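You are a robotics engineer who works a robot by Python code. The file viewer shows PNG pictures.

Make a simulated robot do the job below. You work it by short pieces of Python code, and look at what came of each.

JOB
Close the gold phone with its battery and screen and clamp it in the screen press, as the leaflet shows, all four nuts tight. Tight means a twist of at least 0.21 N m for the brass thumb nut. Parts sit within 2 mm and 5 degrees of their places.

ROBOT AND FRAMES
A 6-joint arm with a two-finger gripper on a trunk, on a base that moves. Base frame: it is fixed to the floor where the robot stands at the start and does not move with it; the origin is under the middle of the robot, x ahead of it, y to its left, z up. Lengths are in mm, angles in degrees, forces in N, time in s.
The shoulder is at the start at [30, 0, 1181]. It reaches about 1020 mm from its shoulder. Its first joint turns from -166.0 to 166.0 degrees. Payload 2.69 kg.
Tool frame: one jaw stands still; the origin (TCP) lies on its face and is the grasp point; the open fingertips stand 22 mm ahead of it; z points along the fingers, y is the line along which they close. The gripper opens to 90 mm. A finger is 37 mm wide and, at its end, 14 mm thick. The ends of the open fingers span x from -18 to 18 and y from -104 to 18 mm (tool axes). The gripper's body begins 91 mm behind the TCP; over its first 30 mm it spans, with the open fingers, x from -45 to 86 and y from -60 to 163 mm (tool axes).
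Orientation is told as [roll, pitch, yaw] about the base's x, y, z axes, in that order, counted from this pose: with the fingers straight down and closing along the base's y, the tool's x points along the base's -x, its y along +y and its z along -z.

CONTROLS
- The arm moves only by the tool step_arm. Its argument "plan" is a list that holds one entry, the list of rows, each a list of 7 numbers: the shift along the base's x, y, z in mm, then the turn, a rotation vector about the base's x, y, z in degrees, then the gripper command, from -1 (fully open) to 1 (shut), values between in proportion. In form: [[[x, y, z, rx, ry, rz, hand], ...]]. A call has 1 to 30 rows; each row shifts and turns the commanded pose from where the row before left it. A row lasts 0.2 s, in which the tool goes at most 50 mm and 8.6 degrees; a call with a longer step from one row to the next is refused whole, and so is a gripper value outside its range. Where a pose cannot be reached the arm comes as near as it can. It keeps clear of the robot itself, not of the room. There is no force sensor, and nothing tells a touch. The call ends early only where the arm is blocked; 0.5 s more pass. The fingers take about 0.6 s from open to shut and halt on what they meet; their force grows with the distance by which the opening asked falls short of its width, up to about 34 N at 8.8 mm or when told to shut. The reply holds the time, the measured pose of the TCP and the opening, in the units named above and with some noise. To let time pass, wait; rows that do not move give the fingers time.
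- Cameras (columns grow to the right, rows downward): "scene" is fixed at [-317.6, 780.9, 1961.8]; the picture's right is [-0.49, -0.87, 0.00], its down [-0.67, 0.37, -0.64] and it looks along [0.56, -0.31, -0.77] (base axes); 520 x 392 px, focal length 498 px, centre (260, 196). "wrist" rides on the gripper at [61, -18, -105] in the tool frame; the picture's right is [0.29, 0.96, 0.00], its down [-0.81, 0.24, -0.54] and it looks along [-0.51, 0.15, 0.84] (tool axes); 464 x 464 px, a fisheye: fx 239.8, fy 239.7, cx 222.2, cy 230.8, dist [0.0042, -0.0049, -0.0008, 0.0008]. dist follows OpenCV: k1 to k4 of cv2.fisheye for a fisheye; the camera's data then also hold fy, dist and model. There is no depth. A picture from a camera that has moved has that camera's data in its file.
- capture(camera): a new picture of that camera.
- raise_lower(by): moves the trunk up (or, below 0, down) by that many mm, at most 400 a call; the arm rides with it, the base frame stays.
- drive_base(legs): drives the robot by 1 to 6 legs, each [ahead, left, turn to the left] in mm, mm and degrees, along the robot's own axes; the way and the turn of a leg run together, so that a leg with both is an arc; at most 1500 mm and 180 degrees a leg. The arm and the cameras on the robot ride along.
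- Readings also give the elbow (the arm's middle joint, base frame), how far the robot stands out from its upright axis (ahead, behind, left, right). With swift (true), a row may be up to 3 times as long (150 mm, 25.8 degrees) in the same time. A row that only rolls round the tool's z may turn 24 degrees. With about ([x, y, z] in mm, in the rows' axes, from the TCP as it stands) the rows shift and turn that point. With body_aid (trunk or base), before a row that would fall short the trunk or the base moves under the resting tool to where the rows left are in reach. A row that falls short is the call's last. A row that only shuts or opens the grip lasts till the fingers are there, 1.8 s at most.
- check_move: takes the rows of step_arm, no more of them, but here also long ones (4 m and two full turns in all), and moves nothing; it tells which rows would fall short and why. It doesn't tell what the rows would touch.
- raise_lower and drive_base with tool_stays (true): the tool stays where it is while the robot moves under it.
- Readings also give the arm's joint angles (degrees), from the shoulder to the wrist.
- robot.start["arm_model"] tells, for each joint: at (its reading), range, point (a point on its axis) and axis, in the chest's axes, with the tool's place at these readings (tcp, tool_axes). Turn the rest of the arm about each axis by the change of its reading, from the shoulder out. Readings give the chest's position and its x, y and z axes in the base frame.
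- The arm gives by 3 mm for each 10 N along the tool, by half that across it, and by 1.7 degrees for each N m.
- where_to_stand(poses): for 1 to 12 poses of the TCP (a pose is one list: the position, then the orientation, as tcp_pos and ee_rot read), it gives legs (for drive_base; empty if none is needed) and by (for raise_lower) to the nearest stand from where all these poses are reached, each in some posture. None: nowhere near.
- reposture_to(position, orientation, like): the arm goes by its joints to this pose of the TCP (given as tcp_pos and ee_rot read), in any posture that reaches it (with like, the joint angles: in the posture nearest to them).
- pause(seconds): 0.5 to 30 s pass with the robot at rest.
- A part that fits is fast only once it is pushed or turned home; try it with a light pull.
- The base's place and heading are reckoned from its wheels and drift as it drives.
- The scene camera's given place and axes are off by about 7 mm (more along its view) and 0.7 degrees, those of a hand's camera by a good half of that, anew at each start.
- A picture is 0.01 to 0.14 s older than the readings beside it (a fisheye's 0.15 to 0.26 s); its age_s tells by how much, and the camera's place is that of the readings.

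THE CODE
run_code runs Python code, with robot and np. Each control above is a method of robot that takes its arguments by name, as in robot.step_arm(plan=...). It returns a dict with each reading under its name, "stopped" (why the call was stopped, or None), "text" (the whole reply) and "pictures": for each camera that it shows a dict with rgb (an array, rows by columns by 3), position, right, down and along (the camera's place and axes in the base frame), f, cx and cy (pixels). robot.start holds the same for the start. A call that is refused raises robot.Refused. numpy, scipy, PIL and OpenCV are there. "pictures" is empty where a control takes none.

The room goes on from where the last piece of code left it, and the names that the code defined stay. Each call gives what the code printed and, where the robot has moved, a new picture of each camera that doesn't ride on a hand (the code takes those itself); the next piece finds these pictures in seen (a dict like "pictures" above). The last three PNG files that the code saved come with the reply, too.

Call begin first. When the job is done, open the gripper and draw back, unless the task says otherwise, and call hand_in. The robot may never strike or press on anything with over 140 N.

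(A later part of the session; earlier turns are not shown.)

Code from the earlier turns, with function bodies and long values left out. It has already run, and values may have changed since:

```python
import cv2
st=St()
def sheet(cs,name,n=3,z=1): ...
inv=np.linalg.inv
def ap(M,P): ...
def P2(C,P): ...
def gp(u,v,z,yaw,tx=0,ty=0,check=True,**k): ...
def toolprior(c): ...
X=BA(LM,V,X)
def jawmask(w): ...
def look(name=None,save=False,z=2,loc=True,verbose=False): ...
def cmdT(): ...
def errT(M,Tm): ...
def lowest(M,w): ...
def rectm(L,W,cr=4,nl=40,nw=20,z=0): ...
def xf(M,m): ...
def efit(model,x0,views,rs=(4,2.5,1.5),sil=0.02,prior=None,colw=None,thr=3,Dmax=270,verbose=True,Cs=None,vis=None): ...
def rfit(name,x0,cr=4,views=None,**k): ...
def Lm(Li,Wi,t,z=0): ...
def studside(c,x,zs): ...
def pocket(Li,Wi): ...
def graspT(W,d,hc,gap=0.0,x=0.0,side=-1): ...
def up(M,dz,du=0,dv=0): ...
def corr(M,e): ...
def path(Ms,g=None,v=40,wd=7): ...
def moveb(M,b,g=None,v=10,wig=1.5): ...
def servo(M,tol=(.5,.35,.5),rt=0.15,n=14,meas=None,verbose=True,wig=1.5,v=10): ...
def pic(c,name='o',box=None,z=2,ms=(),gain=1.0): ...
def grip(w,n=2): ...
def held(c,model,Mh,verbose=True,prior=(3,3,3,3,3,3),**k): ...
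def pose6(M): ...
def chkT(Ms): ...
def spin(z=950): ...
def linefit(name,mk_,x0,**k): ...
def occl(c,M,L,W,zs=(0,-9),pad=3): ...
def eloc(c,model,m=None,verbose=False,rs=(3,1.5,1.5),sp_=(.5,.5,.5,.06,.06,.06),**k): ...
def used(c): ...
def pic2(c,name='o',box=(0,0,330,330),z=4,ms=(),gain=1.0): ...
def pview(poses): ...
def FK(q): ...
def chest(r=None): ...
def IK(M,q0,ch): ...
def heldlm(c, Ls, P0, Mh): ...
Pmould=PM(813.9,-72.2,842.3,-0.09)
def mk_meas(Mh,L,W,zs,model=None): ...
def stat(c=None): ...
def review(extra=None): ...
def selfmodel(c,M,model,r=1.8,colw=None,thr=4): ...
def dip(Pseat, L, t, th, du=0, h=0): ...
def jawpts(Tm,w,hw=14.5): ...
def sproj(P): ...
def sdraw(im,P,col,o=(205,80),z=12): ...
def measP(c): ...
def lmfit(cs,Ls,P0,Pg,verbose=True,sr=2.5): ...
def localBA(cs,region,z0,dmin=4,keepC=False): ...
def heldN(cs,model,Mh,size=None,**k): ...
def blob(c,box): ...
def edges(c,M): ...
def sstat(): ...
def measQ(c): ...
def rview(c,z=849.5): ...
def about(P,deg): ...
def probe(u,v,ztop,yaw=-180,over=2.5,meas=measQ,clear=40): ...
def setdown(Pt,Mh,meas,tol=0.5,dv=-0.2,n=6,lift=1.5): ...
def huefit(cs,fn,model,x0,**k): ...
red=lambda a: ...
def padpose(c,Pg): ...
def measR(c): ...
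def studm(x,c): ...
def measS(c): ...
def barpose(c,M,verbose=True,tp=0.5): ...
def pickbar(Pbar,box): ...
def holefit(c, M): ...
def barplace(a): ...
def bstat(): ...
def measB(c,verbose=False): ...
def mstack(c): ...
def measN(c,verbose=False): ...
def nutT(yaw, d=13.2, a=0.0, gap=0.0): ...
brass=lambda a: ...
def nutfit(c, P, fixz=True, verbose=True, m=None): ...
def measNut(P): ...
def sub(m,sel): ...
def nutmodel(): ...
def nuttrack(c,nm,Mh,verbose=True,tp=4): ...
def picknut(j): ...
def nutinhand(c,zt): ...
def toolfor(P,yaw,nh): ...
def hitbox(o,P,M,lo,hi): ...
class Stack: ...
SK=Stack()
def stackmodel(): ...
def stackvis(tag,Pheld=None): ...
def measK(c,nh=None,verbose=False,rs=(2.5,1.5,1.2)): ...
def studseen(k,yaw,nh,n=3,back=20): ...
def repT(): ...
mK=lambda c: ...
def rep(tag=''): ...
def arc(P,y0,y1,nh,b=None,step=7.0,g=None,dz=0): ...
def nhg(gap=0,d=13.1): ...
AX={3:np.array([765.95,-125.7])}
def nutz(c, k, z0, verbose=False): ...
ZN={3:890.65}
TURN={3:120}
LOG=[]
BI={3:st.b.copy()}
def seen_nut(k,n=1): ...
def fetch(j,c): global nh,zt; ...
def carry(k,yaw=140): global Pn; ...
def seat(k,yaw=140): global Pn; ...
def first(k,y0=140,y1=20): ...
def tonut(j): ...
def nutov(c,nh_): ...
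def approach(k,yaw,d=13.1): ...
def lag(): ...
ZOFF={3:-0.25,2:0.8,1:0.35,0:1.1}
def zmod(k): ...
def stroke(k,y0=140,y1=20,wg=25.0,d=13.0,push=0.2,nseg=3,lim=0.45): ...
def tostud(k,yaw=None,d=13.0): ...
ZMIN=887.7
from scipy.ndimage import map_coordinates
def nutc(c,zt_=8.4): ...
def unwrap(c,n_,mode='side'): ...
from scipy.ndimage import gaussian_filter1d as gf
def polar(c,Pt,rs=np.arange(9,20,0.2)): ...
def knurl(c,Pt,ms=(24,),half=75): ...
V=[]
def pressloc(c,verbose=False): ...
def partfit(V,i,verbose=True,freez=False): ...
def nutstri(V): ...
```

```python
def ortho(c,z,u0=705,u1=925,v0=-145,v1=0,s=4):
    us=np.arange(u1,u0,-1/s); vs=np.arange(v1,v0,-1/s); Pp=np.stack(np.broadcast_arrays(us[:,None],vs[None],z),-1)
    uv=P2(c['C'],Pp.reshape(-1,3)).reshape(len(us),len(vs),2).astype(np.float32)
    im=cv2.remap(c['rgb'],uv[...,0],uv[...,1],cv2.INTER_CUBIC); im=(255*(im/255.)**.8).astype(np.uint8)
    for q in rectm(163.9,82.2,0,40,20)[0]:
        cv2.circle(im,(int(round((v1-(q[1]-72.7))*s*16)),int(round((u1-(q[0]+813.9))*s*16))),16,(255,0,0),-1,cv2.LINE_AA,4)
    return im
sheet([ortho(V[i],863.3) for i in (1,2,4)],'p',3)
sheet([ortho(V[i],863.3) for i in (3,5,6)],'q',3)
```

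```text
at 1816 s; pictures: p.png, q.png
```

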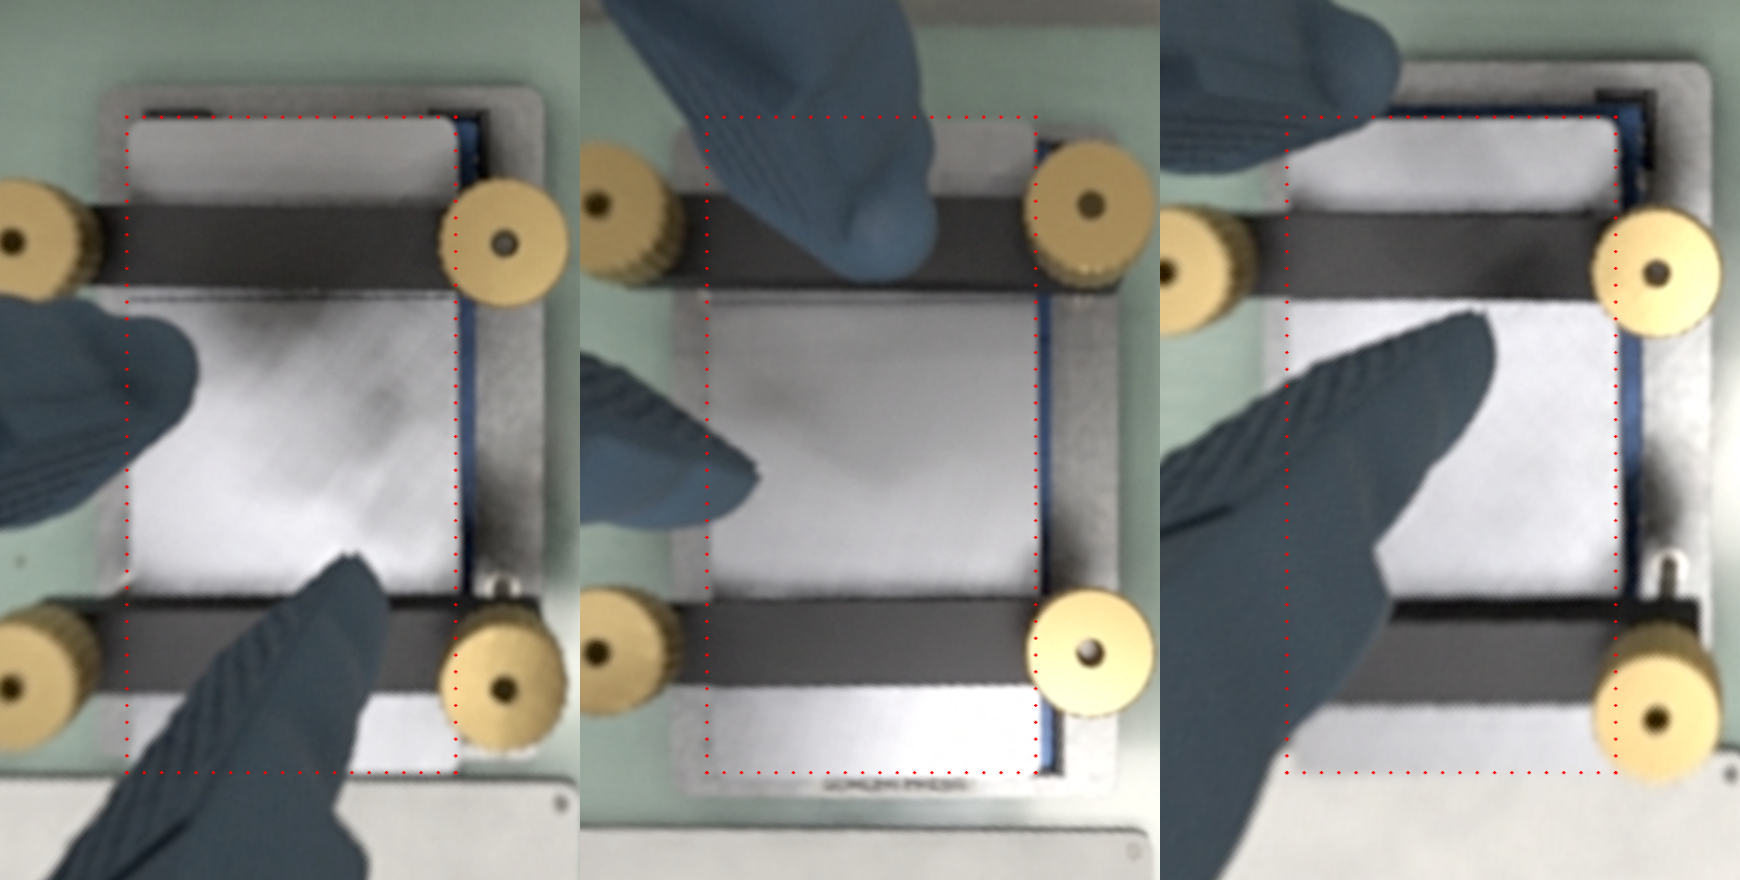

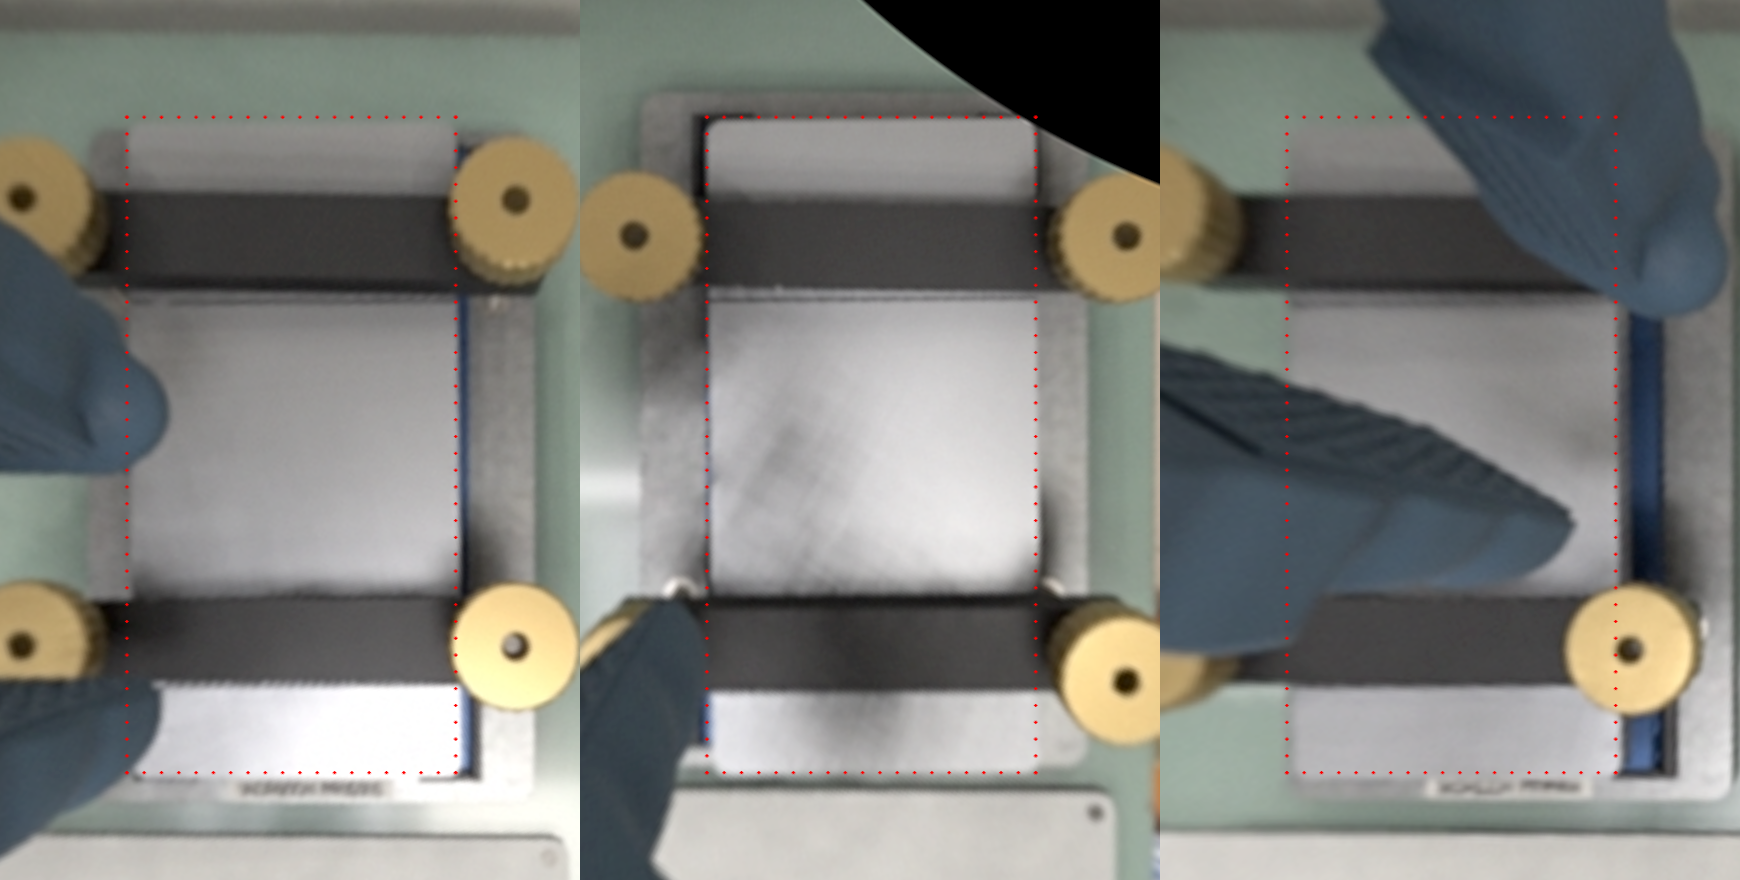

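```python
for L in LOG[-16:]:
    cg=dict(L[-2]); Tp=toolprior(cg); n_=nutc(cg); pressloc(cg)
    print(L[0],int(L[1]),'tip z prior %.1f fit %.1f'%(lowest(Tp,27)[0],lowest(cg['T'],27)[0]),'nut in hand',n_[:2],'w',cg['w'])
```

```text
2 1040 tip z prior 874.0 fit 874.4 nut in hand [ -0.9  -13.37] w 27.3
1 1045 tip z prior 873.7 fit 874.5 nut in hand [ -1.41 -13.38] w 27.2
0 1040 tip z prior 873.6 fit 874.1 nut in hand [ -0.86 -13.43] w 27.3
3 1040 tip z prior 875.3 fit 875.1 nut in hand [ -1.61 -13.11] w 27.1
2 1120 tip z prior 873.7 fit 872.2 nut in hand [ -1.92 -13.2 ] w 26.7
1 1125 tip z prior 875.1 fit 874.6 nut in hand [ -0.72 -13.19] w 26.9
0 1120 tip z prior 873.7 fit 874.5 nut in hand [ -1.83 -13.15] w 27.0
3 1120 tip z prior 875.2 fit 875.1 nut in hand [ -0.44 -13.47] w 27.3
2 1200 tip z prior 873.8 fit 874.9 nut in hand [ -0.84 -13.41] w 27.2
1 1205 tip z prior 874.5 fit 874.3 nut in hand [ -1.74 -13.41] w 27.1
0 1200 tip z prior 875.6 fit 875.1 nut in hand [ -1.85 -13.59] w 27.3
3 1200 tip z prior 875.0 fit 874.9 nut in hand [ -1.37 -13.15] w 26.7
2 1280 tip z prior 874.1 fit 874.2 nut in hand [ -1.39 -13.38] w 27.2
1 1285 tip z prior 874.7 fit 875.8 nut in hand [ -1.44 -13.19] w 26.7
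0 1280 tip z prior 873.8 fit 873.9 nut in hand [ -2.15 -13.09] w 26.9
3 1280 tip z prior 872.6 fit 872.7 nut in hand [ -1.12 -13.41] w 27.3
at 1816 s; pictures: none, as the robot has not moved
```

```python
YR={0:(100,52),1:(133,85),2:(100,52),3:(133,85)}
def ribs(c,n_):
    # rib phase in the tool's frame (deg of nut turn, period 15) from the band facing the camera
    th=np.radians(np.arange(-60,60.1,0.5)); hs=np.arange(0.5,8,0.5)
    Pp=np.stack(np.broadcast_arrays(n_[0]+13.5*np.cos(th)[None],n_[1]+13.5*np.sin(th)[None],n_[2]+hs[:,None]),-1)
    uv=P2(c['C'],ap(c['C']@inv(X),Pp.reshape(-1,3))).reshape(*Pp.shape[:2],2)
    I=np.log(np.clip(map_coordinates(c['rgb'][...,:2].astype(float).mean(-1),[uv[...,1],uv[...,0]],order=3),5,255)).mean(0)
    R=I-gf(I,12,mode='nearest'); w=np.exp(-(np.degrees(th)/25)**2); a=(R*w*np.exp(1j*24*th)).sum()/w.sum()*2
    return np.degrees(np.angle(a))/24,abs(a)
def hover(k,d=12.7):
    ZN[k]=max(zmod(k),ZMIN); P=np.r_[AX[k],ZN[k]]
    C0=cmdT(); A=up(C0,max(0,924-C0[2,3])); B=corr(toolfor(P+[0,0,28],132,nhg(3,d)),-BI[k]); chkT([A,B]); path([A],v=10); path([B],v=25)
    if abs(st.last['width']-35)>1.5: grip(39); grip(35)
    es=[];zs=[]
    for dz in (19,15,11):
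        path([corr(toolfor(P+[0,0,dz],132,nhg(3,d)),-BI[k])],v=6)
        ZN[k]+=ZOFF[k]; c,z,s=seen_nut(k); ZN[k]-=ZOFF[k]; e=errT(c['T'],cmdT()); es.append(e-BI[k]); zs.append(z-ZOFF[k])
        if abs(e-BI[k])[:3].max()<3.5: BI[k]=BI[k]+0.35*(e-BI[k])
        else: raise RuntimeError('off')
    print('at',k,'z %.2f (model %.2f) side %.2f'%(np.mean(zs),zmod(k),s),'e-b',es[-1][:3])
    arc(P+[0,0,11],132,YR[k][0]+(1e-3 if YR[k][0]==132 else 0),nhg(3,d),b=BI[k],step=8.1)
    path([corr(toolfor(P,YR[k][0],nhg(3,d)),-BI[k])],v=5)
    return c
def rl(): return errT(repT(),cmdT())[5]
TL=[]
def turn(k,wg=24.5,step=8,n=6,d=12.7,lim=0.5,y0=None):
    y0=YR[k][0] if y0 is None else y0; P=np.r_[AX[k],ZN[k]]; b=BI[k]; ys=y0-step*np.arange(n+1); base=[]
    for ya,yb in zip(ys[:-1],ys[1:]): arc(P,ya,yb,nhg(3,d),b=b,step=8.1); base.append(rl())
    arc(P,ys[-1],y0+3,nhg(3,d),b=b,step=8.1); arc(P,y0+3,y0,nhg(3,d),b=b); B=np.mean(base)
    path([corr(toolfor(P,y0,nhg(0,d)),-b)],v=3); grip(wg,4)
    c=look(loc=False); n_=nutc(c); ph=[ribs(c,n_)]; ls=[rl()-B]; xs=[n_[0]]; cs=[c]
    for ya,yb in zip(ys[:-1],ys[1:]):
        arc(P,ya,yb,nhg(0,d),b=b,step=8.1); c=look(loc=False); n_=nutc(c); ph.append(ribs(c,n_)); ls.append(rl()-B); xs.append(n_[0]); cs.append(c)
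        if np.mean(ls[-2:])>lim: break
    w=st.last['width']; grip(35,3); lo=rl()-B
    path([corr(toolfor(P,yb,nhg(3,d)),-b)],v=3); TURN[k]+=y0-yb
    arc(P,yb,y0,nhg(3,d),b=b,step=8.1)
    ph=np.array(ph); dp=(np.diff(ph[:,0])+7.5)%15-7.5
    print(' ',k,'turn %d'%TURN[k],'w',w,'base sd %.2f'%np.std(base),'lag',np.array(ls),'mean %.2f'%np.mean(ls[1:]),'open %.2f'%lo)
    print('     rib steps',dp.round(1),'amp',ph[:,1].mean().round(3),'x',np.array(xs).round(1))
    TL.append((k,TURN[k],wg,ls,dp,cs)); return np.array(ls)
ZMIN=887.4
for k in (2,1,0,3):
    hover(k); turn(k)
```

```text
at 2 z 887.39 (model 887.64) side -0.47 e-b [ 0.38 -1.29  0.34]
  2 turn 1328 w 26.3 base sd 0.14 lag [ 0.13  0.33  0.33  0.43  0.23  0.13 -0.07] mean 0.23 open -0.07
     rib steps [ 1.5  0.9  0.6 -0.2  0.2 -0.4] amp 0.055 x [-1.6 -1.6 -1.6 -1.6 -1.6 -1.6 -1.6]
at 1 z 888.12 (model 887.63) side -0.33 e-b [-0.57 -0.52  0.67]
  1 turn 1333 w 27.3 base sd 0.11 lag [0.22 0.22 0.22 0.22 0.12 0.02 0.22] mean 0.17 open 0.22
     rib steps [ 1.  -2.1  0.1 -0.4 -0.2  0.6] amp 0.009 x [-1.6 -1.6 -1.6 -1.6 -1.6 -1.6 -1.6]
at 0 z 887.61 (model 887.64) side -0.10 e-b [ 0.7  -0.95 -0.15]
  0 turn 1328 w 27.0 base sd 0.15 lag [ 0.15 -0.15  0.05 -0.25 -0.15 -0.15 -0.05] mean -0.12 open -0.05
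     rib steps [ 2.2  0.9  0.4  0.2 -0.3  0. ] amp 0.058 x [-2.5 -2.5 -2.5 -2.6 -2.6 -2.5 -2.5]
at 3 z 888.01 (model 887.64) side -0.43 e-b [ 0.61 -0.71  0.52]
  3 turn 1328 w 26.4 base sd 0.09 lag [ 0.23  0.13  0.13  0.13  0.03 -0.07  0.03] mean 0.07 open 0.03
     rib steps [-4.1 -0.7  1.5 -2.6 -5.9 -2.4] amp 0.01 x [-0.3 -0.2  0.1 -0.  -0.1 -1.1 -0.6]
at 1917 s; pictures: scene
```

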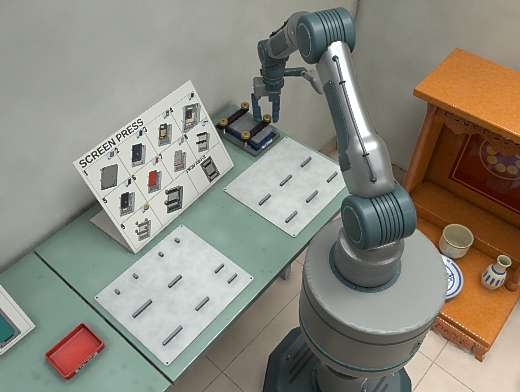

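```python
ZMIN=887.3
for k in (2,1,0,3):
    hover(k); turn(k)
```

```text
at 2 z 887.30 (model 887.51) side -0.39 e-b [-0.12  0.37  0.5 ]
  2 turn 1376 w 27.1 base sd 0.12 lag [ 0.03 -0.07 -0.17  0.03  0.03 -0.17 -0.07] mean -0.07 open 0.03
     rib steps [ 0.2  1.   0.4 -0.6 -1.5 -5.6] amp 0.056 x [-0.8 -1.1 -1.2 -1.3 -1.1 -0.9 -0.2]
at 1 z 887.99 (model 887.50) side -0.29 e-b [-0.16 -0.52 -0.68]
  1 turn 1381 w 26.3 base sd 0.13 lag [ 0.3 -0.   0.   0.2 -0.1  0.   0.4] mean 0.08 open 0.20
     rib steps [-7.1 -1.  -2.8 -1.2  1.2  0.2] amp 0.01 x [-2.  -2.8 -2.6 -2.5 -2.5 -2.4 -2.5]
at 0 z 887.18 (model 887.51) side -0.02 e-b [-0.24 -0.46 -1.09]
  0 turn 1376 w 26.4 base sd 0.14 lag [ 0.33  0.03 -0.07 -0.17 -0.17  0.43  0.13] mean 0.03 open 0.03
     rib steps [-4.4  0.9  0.3 -0.2 -0.1 -0.2] amp 0.065 x [-1.7 -1.8 -1.7 -1.6 -1.6 -1.6 -1.6]
at 3 z 888.05 (model 887.51) side -0.56 e-b [ 0.09 -0.05 -1.05]
  3 turn 1376 w 27.3 base sd 0.20 lag [ 0.2  0.1 -0.2  0.1  0.  -0.1  0.3] mean 0.03 open 0.20
     rib steps [-1.6 -0.5 -2.6  0.4  1.3 -1.6] amp 0.008 x [-0.8 -0.8 -0.8 -0.7 -0.8 -0.9 -1.3]
at 2022 s; pictures: scene
```

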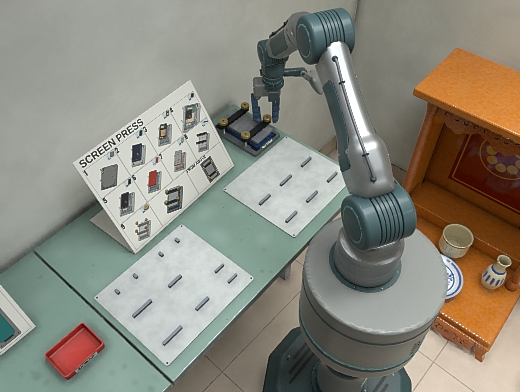

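```python
def band(c,n_=None):
    n_=nutc(c) if n_ is None else n_
    th=np.radians(np.arange(-180,180,0.5)); rs=np.arange(12,18.5,0.25)
    Pp=np.stack(np.broadcast_arrays(n_[0]+rs[:,None]*np.cos(th)[None],n_[1]+rs[:,None]*np.sin(th)[None],n_[2]+0*rs[:,None]),-1)
    uv=P2(c['C'],ap(c['C']@inv(X),Pp.reshape(-1,3))).reshape(*Pp.shape[:2],2)
    I=np.stack([map_coordinates(c['rgb'][...,i].astype(float),[uv[...,1],uv[...,0]],order=3) for i in range(3)],-1)
    R=gf(I,3,axis=1,mode='wrap')-gf(I,12,axis=1,mode='wrap'); im=np.clip(128+R*22,0,255).astype(np.uint8)
    return np.hstack([im[:,250:470],im[:,610:],im[:,:110]])
def bands(Ts,name='u'):
    cols=[]
    for t in Ts:
        n_=np.median([nutc(c) for c in t[5]],0)
        im=cv2.resize(np.vstack([band(c,n_) for c in t[5]]),None,fx=2,fy=1.7); im=np.pad(im,((0,max(0,7*44+12-len(im))),(0,8),(0,0))); cv2.putText(im,'%d:%d'%t[:2],(400,22),0,0.7,(255,0,0),2); cols.append(im)
    h=max(len(x) for x in cols); cols=[np.pad(x,((0,h-len(x)),(0,0),(0,0))) for x in cols]
    sheet(cols,name,2)
bands(TL[-8:])
```

```text
at 2022 s; pictures: u.png
```

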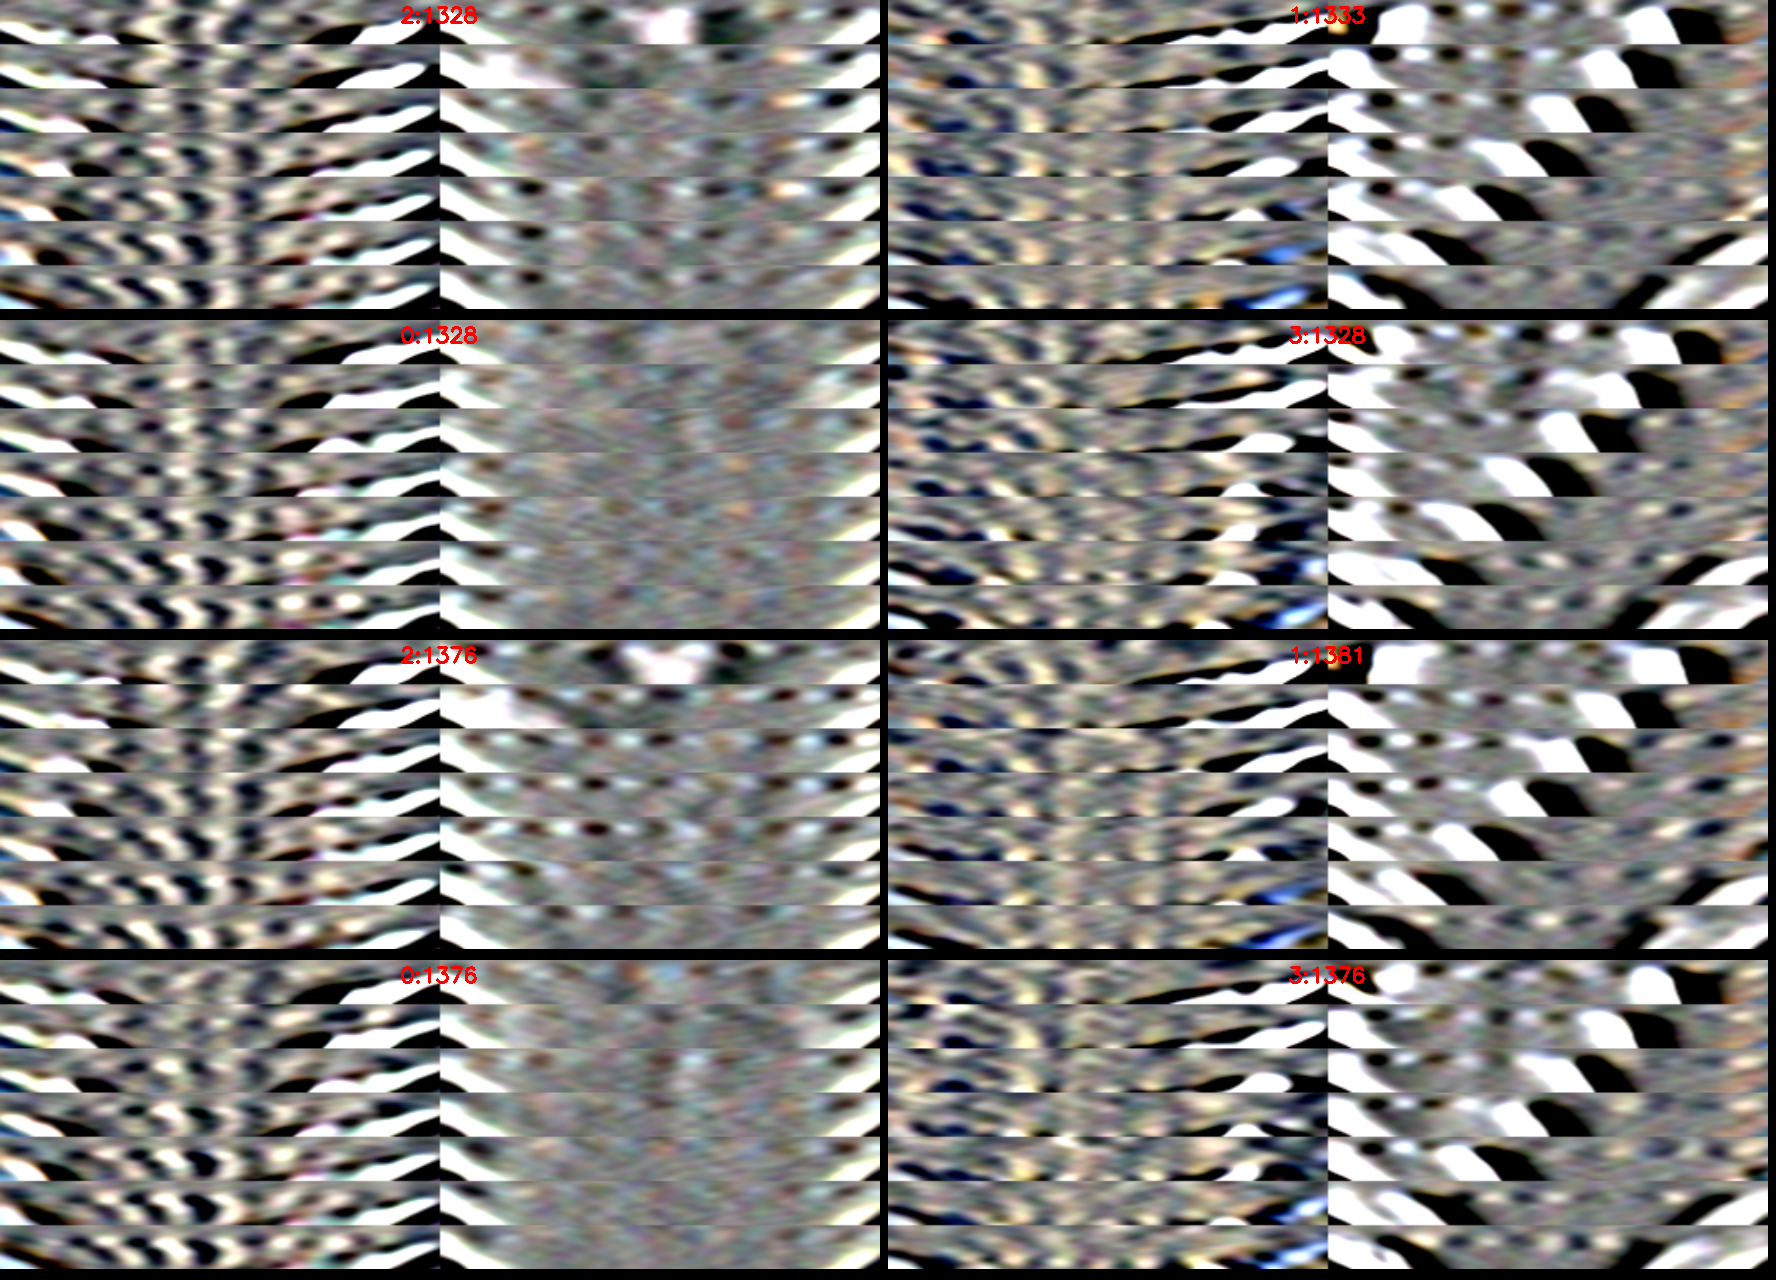

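```python
ZMIN=887.2
stop=False
for rnd in range(2):
    for k in (2,1,0,3):
        hover(k); ls=turn(k,wg=23,lim=0.45)
        if np.mean(ls[-2:])>0.4: stop=True
    if stop: break
bands(TL[-8:])
```

```text
at 2 z 887.08 (model 887.38) side -0.46 e-b [-0.06 -0.18 -0.26]
  2 turn 1424 w 26.8 base sd 0.07 lag [0.18 0.38 0.48 0.38 0.28 0.48 0.48] mean 0.42 open 0.08
     rib steps [ 1.4  1.6  0.6 -0.4  0.1 -0. ] amp 0.056 x [1.1 1.1 1.1 1.  1.  1.  0.9]
at 1 z 888.02 (model 887.36) side -0.43 e-b [ 0.68  0.18 -0.25]
  1 turn 1429 w 26.8 base sd 0.08 lag [0.2 0.5 0.2 0.3 0.  0.  0.4] mean 0.23 open 0.20
     rib steps [ 0.4 -1.3 -1.1 -0.6 -0.2  1.4] amp 0.012 x [-1. -1. -1. -1. -1. -1. -1.]
at 0 z 887.08 (model 887.38) side -0.07 e-b [ 0.45  0.76 -1.1 ]
  0 turn 1424 w 26.6 base sd 0.13 lag [0.1 0.1 0.3 0.3 0.2 0.1 0.4] mean 0.23 open 0.30
     rib steps [ 1.   1.3  0.6 -0.3  0.1 -0.6] amp 0.054 x [-1.1 -1.1 -1.2 -1.2 -1.3 -1.3 -1.2]
at 3 z 887.94 (model 887.38) side -0.49 e-b [ 0.1   0.16 -0.41]
  3 turn 1424 w 26.5 base sd 0.15 lag [0.4 0.3 0.4 0.4 0.2 0.3 0.3] mean 0.32 open 0.30
     rib steps [ 0.5  2.  -5.6 -1.8  1.2  1. ] amp 0.009 x [-0.3 -0.4 -0.5 -0.6 -0.7 -0.7 -0.7]
at 2126 s; pictures: scene, u.png
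```

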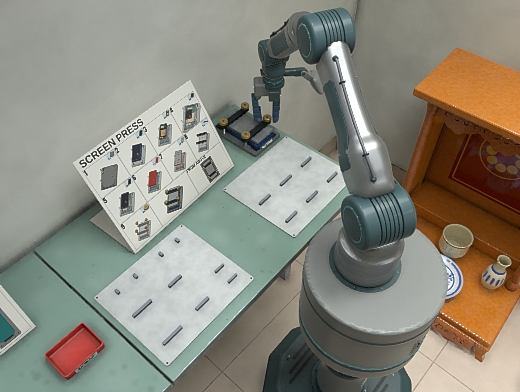

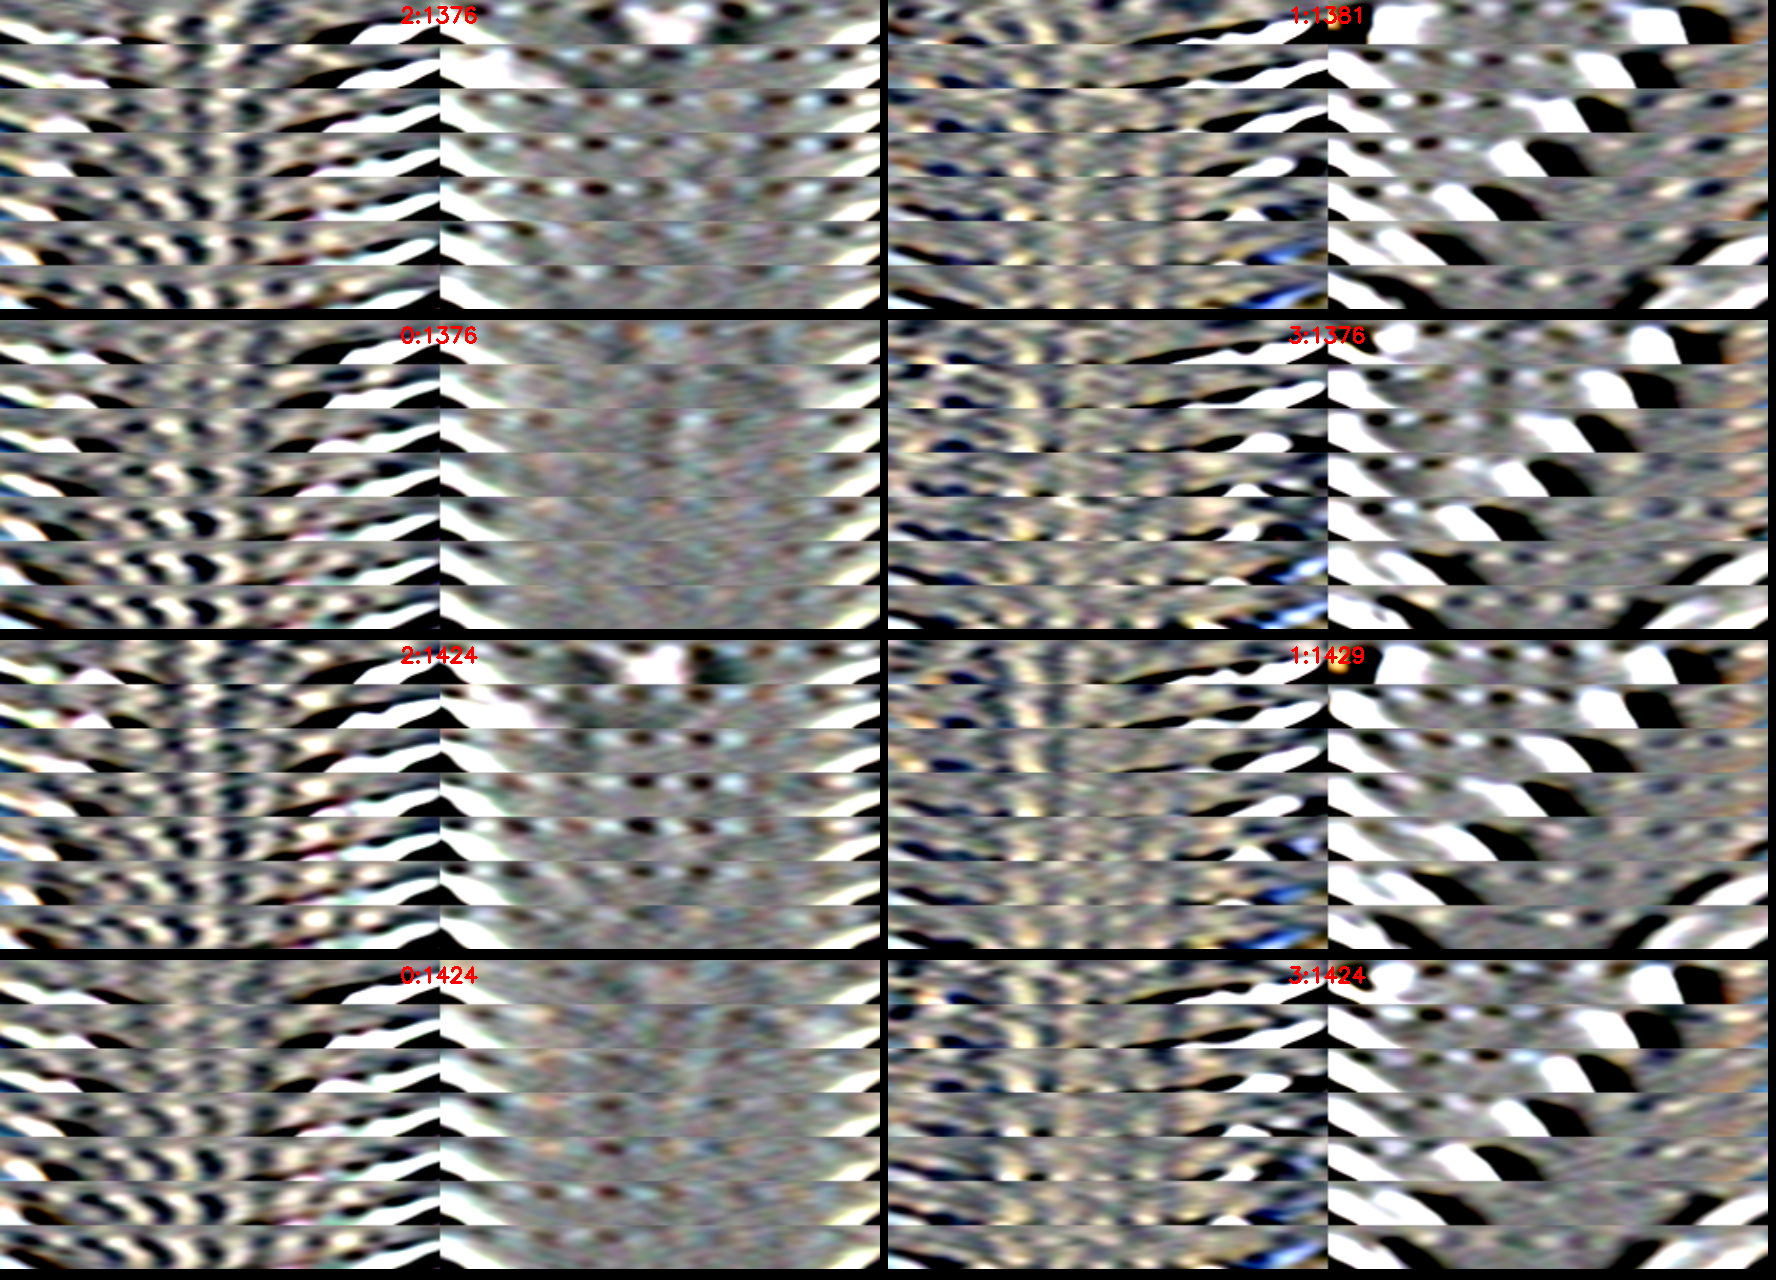

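```python
ZMIN=887.1
for k in (2,1,0,3):
    hover(k); ls=turn(k,wg=22,lim=0.75)
bands(TL[-4:])
```

```text
at 2 z 886.81 (model 887.24) side -0.43 e-b [ 0.04 -0.64 -0.42]
  2 turn 1472 w 26.1 base sd 0.11 lag [0.23 0.33 0.33 0.23 0.23 0.33 0.03] mean 0.25 open 0.03
     rib steps [ 1.2 -5.3 -3.9  0.6 -0.5  0. ] amp 0.058 x [-0.5 -0.6 -2.  -1.7 -1.7 -1.7 -1.7]
at 1 z 887.83 (model 887.23) side -0.51 e-b [-0.74  0.05 -0.52]
  1 turn 1477 w 26.4 base sd 0.05 lag [ 0.25  0.35  0.45  0.05 -0.05 -0.05  0.15] mean 0.15 open 0.15
     rib steps [-1.5 -3.8 -1.8 -0.6  0.7  1.2] amp 0.009 x [-1.9 -2.4 -2.5 -2.4 -2.4 -2.3 -2.4]
at 0 z 886.87 (model 887.24) side -0.02 e-b [-0.62  0.41 -0.18]
  0 turn 1472 w 26.5 base sd 0.14 lag [0.17 0.07 0.27 0.27 0.37 0.17 0.37] mean 0.25 open 0.37
     rib steps [-1.  -0.   0.1 -0.3 -0.3 -0.2] amp 0.06 x [-0.5 -1.3 -1.3 -1.4 -1.4 -1.4 -1.4]
at 3 z 887.73 (model 887.24) side -0.52 e-b [-0.55 -1.11 -0.23]
  3 turn 1472 w 27.1 base sd 0.05 lag [0.43 0.33 0.33 0.23 0.33 0.13 0.13] mean 0.25 open 0.03
     rib steps [ 0.2 -0.9 -0.3 -0.3  0.4  1.1] amp 0.013 x [-0.5 -0.5 -0.5 -0.5 -0.5 -0.4 -0.4]
at 2230 s; pictures: scene, u.png
```

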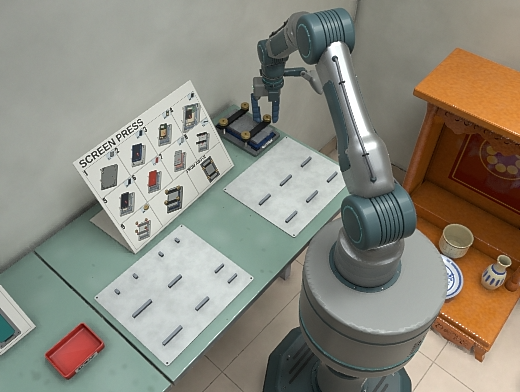

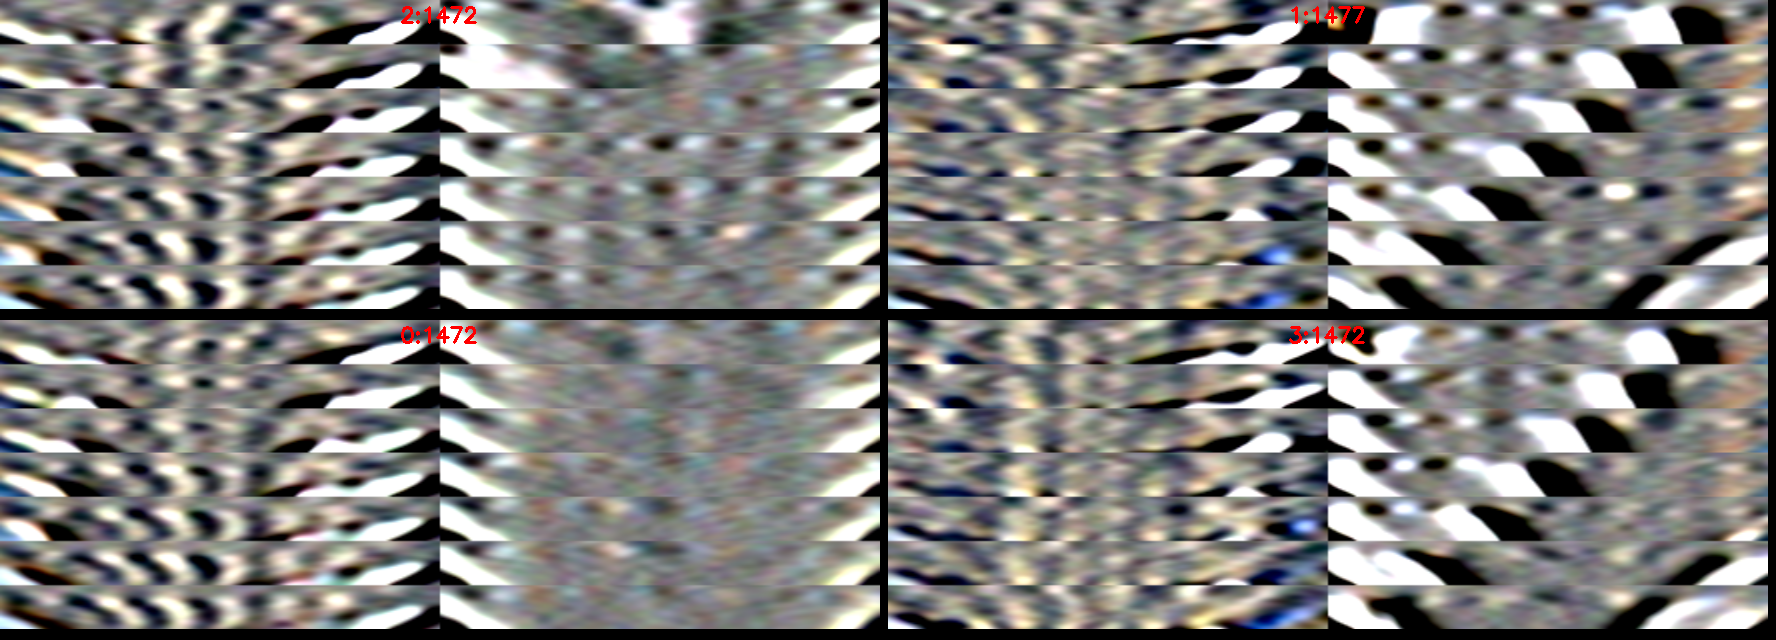

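```python
def rlp():
    st.last=robot.pause(seconds=0.5); return rl()
def turn(k,wg=24.5,step=8,n=6,d=12.7,lim=0.5,y0=None):
    y0=YR[k][0] if y0 is None else y0; P=np.r_[AX[k],ZN[k]]; b=BI[k]; ys=y0-step*np.arange(n+1); base=[];b0=[]
    def freepass():
        for ya,yb in zip(ys[:-1],ys[1:]): arc(P,ya,yb,nhg(3,d),b=b,step=8.1); b0.append(rl()); base.append(rlp())
        arc(P,ys[-1],y0+3,nhg(3,d),b=b,step=8.1); arc(P,y0+3,y0,nhg(3,d),b=b)
    freepass(); B=np.mean(base)
    path([corr(toolfor(P,y0,nhg(0,d)),-b)],v=3); grip(wg,4)
    c=look(loc=False); n_=nutc(c); ph=[ribs(c,n_)]; ls=[rl()-B]; xs=[n_[0]]; cs=[c]; ws=[c['w']]
    for ya,yb in zip(ys[:-1],ys[1:]):
        arc(P,ya,yb,nhg(0,d),b=b,step=8.1); c=look(loc=False); n_=nutc(c); ph.append(ribs(c,n_)); ls.append(rl()-B); xs.append(n_[0]); cs.append(c); ws.append(c['w'])
        if np.mean(ls[-2:])>lim: break
    grip(35,3); lo=rlp()-B
    path([corr(toolfor(P,yb,nhg(3,d)),-b)],v=3); TURN[k]+=y0-yb; l2=rlp()-B
    arc(P,yb,y0,nhg(3,d),b=b,step=8.1)
    ph=np.array(ph); dp=(np.diff(ph[:,0])+7.5)%15-7.5
    print(' ',k,'turn %d'%TURN[k],'base',np.array(base)-B,'nopause %.2f'%(np.mean(b0)-B),'lag',np.array(ls),'mean %.2f'%np.mean(ls[1:]),'open %.2f %.2f'%(lo,l2))
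    print('     rib steps',dp.round(1),'amp',ph[:,1].mean().round(3),'x',np.array(xs).round(1),'w',ws)
    TL.append((k,TURN[k],wg,ls,dp,cs)); return np.array(ls)
ZMIN=887.0
for k in (2,1,0,3):
    hover(k); ls=turn(k,wg=22,lim=0.7)
bands(TL[-4:])
```

```text
at 2 z 886.67 (model 887.11) side -0.44 e-b [-0.19 -0.08 -0.63]
  2 turn 1520 base [ 0.25 -0.05 -0.15  0.15 -0.05 -0.15] nopause -0.10 lag [ 0.05  0.05  0.15  0.05  0.05 -0.05  0.15] mean 0.07 open 0.15 0.15
     rib steps [ 0.8  1.3  0.   0.1 -1.8 -0. ] amp 0.061 x [-1.2 -1.2 -1.2 -1.3 -1.4 -1.8 -1.8] w [26.6, 26.6, 26.6, 26.6, 26.6, 26.6, 26.6]
at 1 z 887.87 (model 887.10) side -0.38 e-b [-0.21  0.51 -0.89]
  1 turn 1525 base [-0.23  0.17 -0.23  0.17  0.07  0.07] nopause -0.12 lag [0.17 0.17 0.27 0.37 0.27 0.17 0.37] mean 0.27 open -0.23 -0.23
     rib steps [ 0.5 -0.2 -0.8 -0.5  0.1 -0.1] amp 0.013 x [-1.6 -1.5 -1.6 -1.6 -1.6 -1.6 -1.8] w [26.9, 26.9, 26.9, 26.9, 26.9, 26.9, 26.9]
at 0 z 886.88 (model 887.11) side -0.05 e-b [-0.26 -0.65  0.27]
  0 turn 1520 base [ 0.1 -0.1  0.1  0.1 -0.2 -0. ] nopause -0.12 lag [ 0.2  0.1  0.3 -0.  -0.1  0.1  0.6] mean 0.17 open -0.10 -0.10
     rib steps [ 1.1  0.6  0.3  0.1 -0.6  0.1] amp 0.06 x [-1.1 -1.1 -1.1 -1.1 -1.1 -1.  -1. ] w [26.7, 26.7, 26.7, 26.7, 26.7, 26.7, 26.7]
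at 3 z 887.59 (model 887.11) side -0.54 e-b [-0.18  0.58  0.52]
  3 turn 1520 base [-0.15  0.35  0.15 -0.05 -0.15 -0.15] nopause -0.08 lag [-0.05 -0.05 -0.15 -0.15 -0.05  0.15 -0.05] mean -0.05 open -0.05 -0.05
     rib steps [-3.  -1.9 -0.6 -1.5  1.8  1. ] amp 0.011 x [-2.  -2.4 -2.4 -2.3 -2.3 -2.2 -2.3] w [26.7, 26.3, 26.3, 26.3, 26.3, 26.3, 26.3]
at 2351 s; pictures: scene, u.png
```

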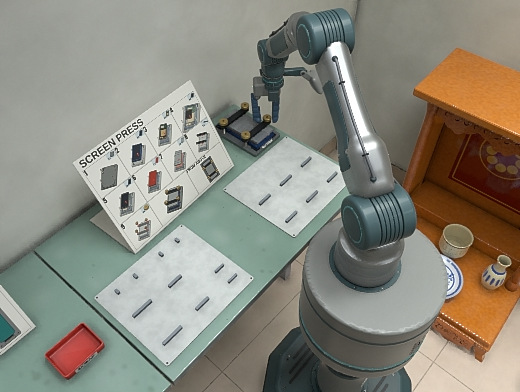

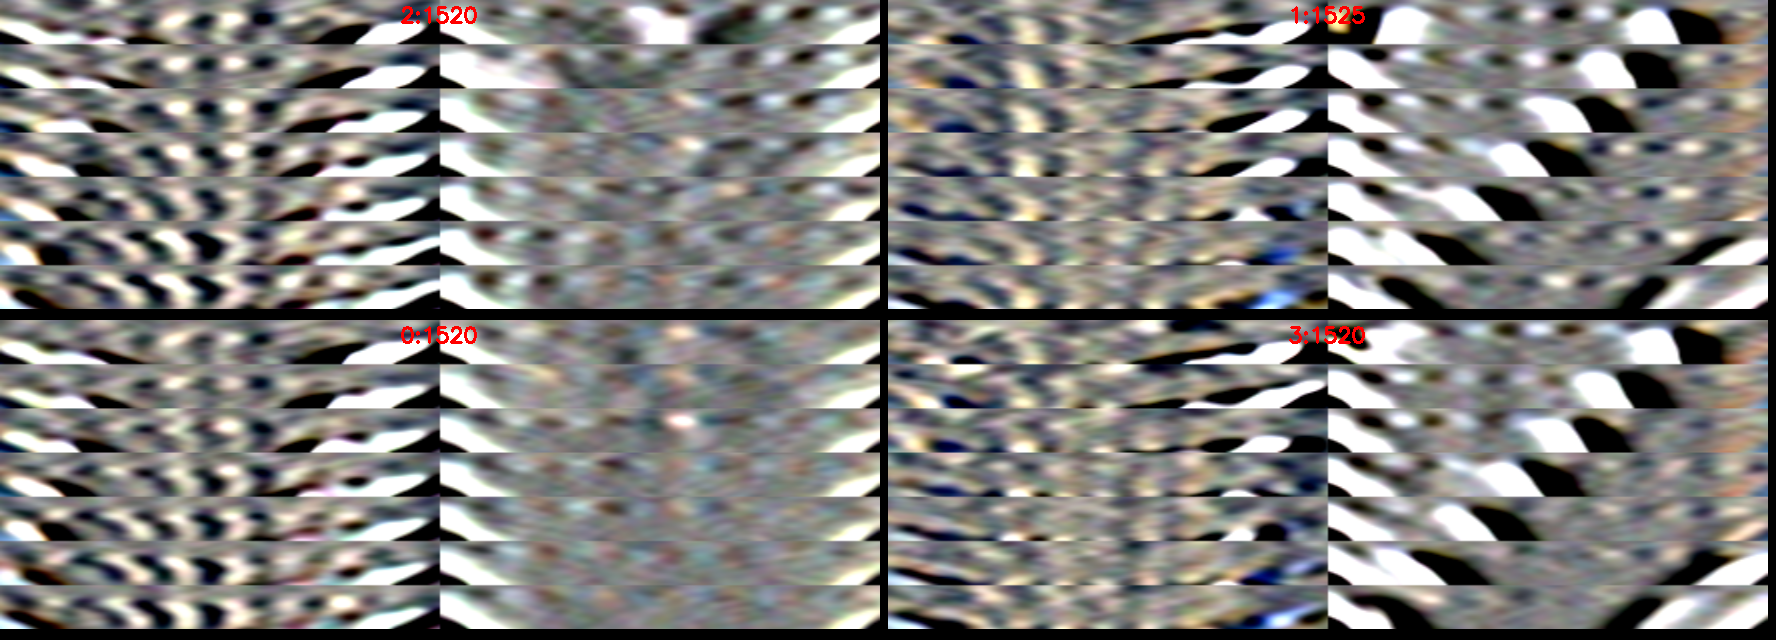

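```python
ZMIN=886.8; stop=False
for rnd in range(2):
    for k in (2,1,0,3):
        hover(k); ls=turn(k,wg=22,lim=0.7)
        if np.mean(ls[-3:])>0.5: stop=True
    if stop: break
bands(TL[-4:])
```

```text
at 2 z 886.48 (model 886.98) side -0.47 e-b [-0.29  1.38 -0.72]
  2 turn 1568 base [-0.07  0.03 -0.17  0.23 -0.07  0.03] nopause -0.17 lag [ 0.03 -0.17 -0.17 -0.07  0.13  0.03  0.23] mean -0.00 open 0.23 0.13
     rib steps [-2.7  1.2 -0.2 -0.2 -0.3 -0.3] amp 0.061 x [-1.6 -1.3 -1.3 -1.5 -1.7 -1.7 -1.8] w [26.4, 26.4, 26.4, 26.4, 26.4, 26.4, 26.4]
at 1 z 887.74 (model 886.96) side -0.36 e-b [-0.21 -0.09 -0.7 ]
  1 turn 1573 base [-0.07  0.03 -0.07  0.13  0.03 -0.07] nopause -0.07 lag [0.03 0.03 0.13 0.13 0.03 0.03 0.13] mean 0.08 open 0.23 0.23
     rib steps [-6.8  0.4 -2.2 -0.4 -0.1  0.6] amp 0.01 x [-0.9 -1.3 -1.4 -1.4 -1.4 -1.4 -1.4] w [26.6, 26.7, 26.7, 26.7, 26.7, 26.7, 26.7]
at 0 z 886.82 (model 886.98) side -0.04 e-b [-0.25 -0.43 -0.69]
  0 turn 1568 base [-0.02 -0.02  0.08 -0.12  0.08 -0.02] nopause -0.12 lag [ 0.08 -0.02 -0.12  0.18 -0.02 -0.02 -0.02] mean -0.00 open -0.12 -0.12
     rib steps [-2.2  0.6  0.1 -0.6  0.1 -0.5] amp 0.057 x [-1.2 -1.8 -2.  -2.  -2.  -1.9 -1.8] w [26.3, 26.3, 26.3, 26.3, 26.3, 26.3, 26.3]
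at 3 z 887.79 (model 886.98) side -0.59 e-b [ 0.27 -0.12 -1.13]
  3 turn 1568 base [-0.22  0.08 -0.02  0.28 -0.02 -0.12] nopause -0.10 lag [ 0.18  0.19  0.28 -0.02  0.28 -0.02 -0.22] mean 0.08 open 0.38 0.38
     rib steps [ 0.7 -4.2 -2.9 -1.3  2.3  1.3] amp 0.008 x [ 0.3  0.2 -0.3 -1.9 -2.3 -2.3 -2.3] w [26.9, 26.9, 26.9, 26.9, 26.7, 26.7, 26.7]
at 2 z 886.60 (model 886.84) side -0.42 e-b [-0.5  -0.79 -0.7 ]
  2 turn 1616 base [-0.18  0.12 -0.18  0.32  0.02 -0.08] nopause -0.10 lag [0.22 0.32 0.02 0.02 0.22 0.22 0.12] mean 0.15 open 0.12 0.12
     rib steps [-2.  -5.7 -4.7 -1.  -0.1  0.1] amp 0.053 x [ 0.2 -0.5 -0.7 -1.7 -1.9 -2.  -2. ] w [27.0, 27.0, 27.0, 26.4, 26.4, 26.4, 26.4]
at 1 z 887.41 (model 886.83) side -0.37 e-b [-0.11 -0.32  0.23]
  1 turn 1621 base [-0.03  0.17  0.07 -0.03 -0.23  0.07] nopause -0.08 lag [-0.03  0.07  0.07 -0.03  0.07 -0.03 -0.03] mean 0.02 open -0.03 -0.03
     rib steps [-1.4  1.2 -2.  -2.7 -6.6 -7.4] amp 0.008 x [-1.5 -1.5 -1.5 -1.4 -1.3 -1.5 -2. ] w [26.6, 26.6, 26.6, 26.6, 26.6, 26.6, 26.3]
at 0 z 886.81 (model 886.84) side -0.10 e-b [ 1.09 -0.36 -0.88]
  0 turn 1616 base [-0.07 -0.17  0.23  0.03 -0.07  0.03] nopause -0.05 lag [ 0.13  0.23 -0.17  0.33  0.23  0.23  0.13] mean 0.17 open 0.13 0.13
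     rib steps [-1.5 -6.8 -6.6 -1.1 -0.5 -0.7] amp 0.061 x [ 0.9  0.4 -0.8 -1.3 -1.5 -1.6 -1.7] w [26.9, 26.9, 26.9, 26.4, 26.4, 26.4, 26.4]
at 3 z 887.74 (model 886.84) side -0.44 e-b [-0.33  0.56 -1.11]
  3 turn 1616 base [-0.08 -0.18  0.22  0.02 -0.18  0.22] nopause -0.08 lag [0.12 0.12 0.42 0.32 0.02 0.12 0.22] mean 0.20 open -0.08 -0.08
     rib steps [-0.1 -3.   7.4 -6.5 -1.6 -1.4] amp 0.009 x [-1.3 -1.2 -1.3 -2.2 -2.9 -2.9 -3.1] w [26.8, 26.8, 26.8, 26.8, 26.4, 26.4, 26.4]
at 2593 s; pictures: scene, u.png
```

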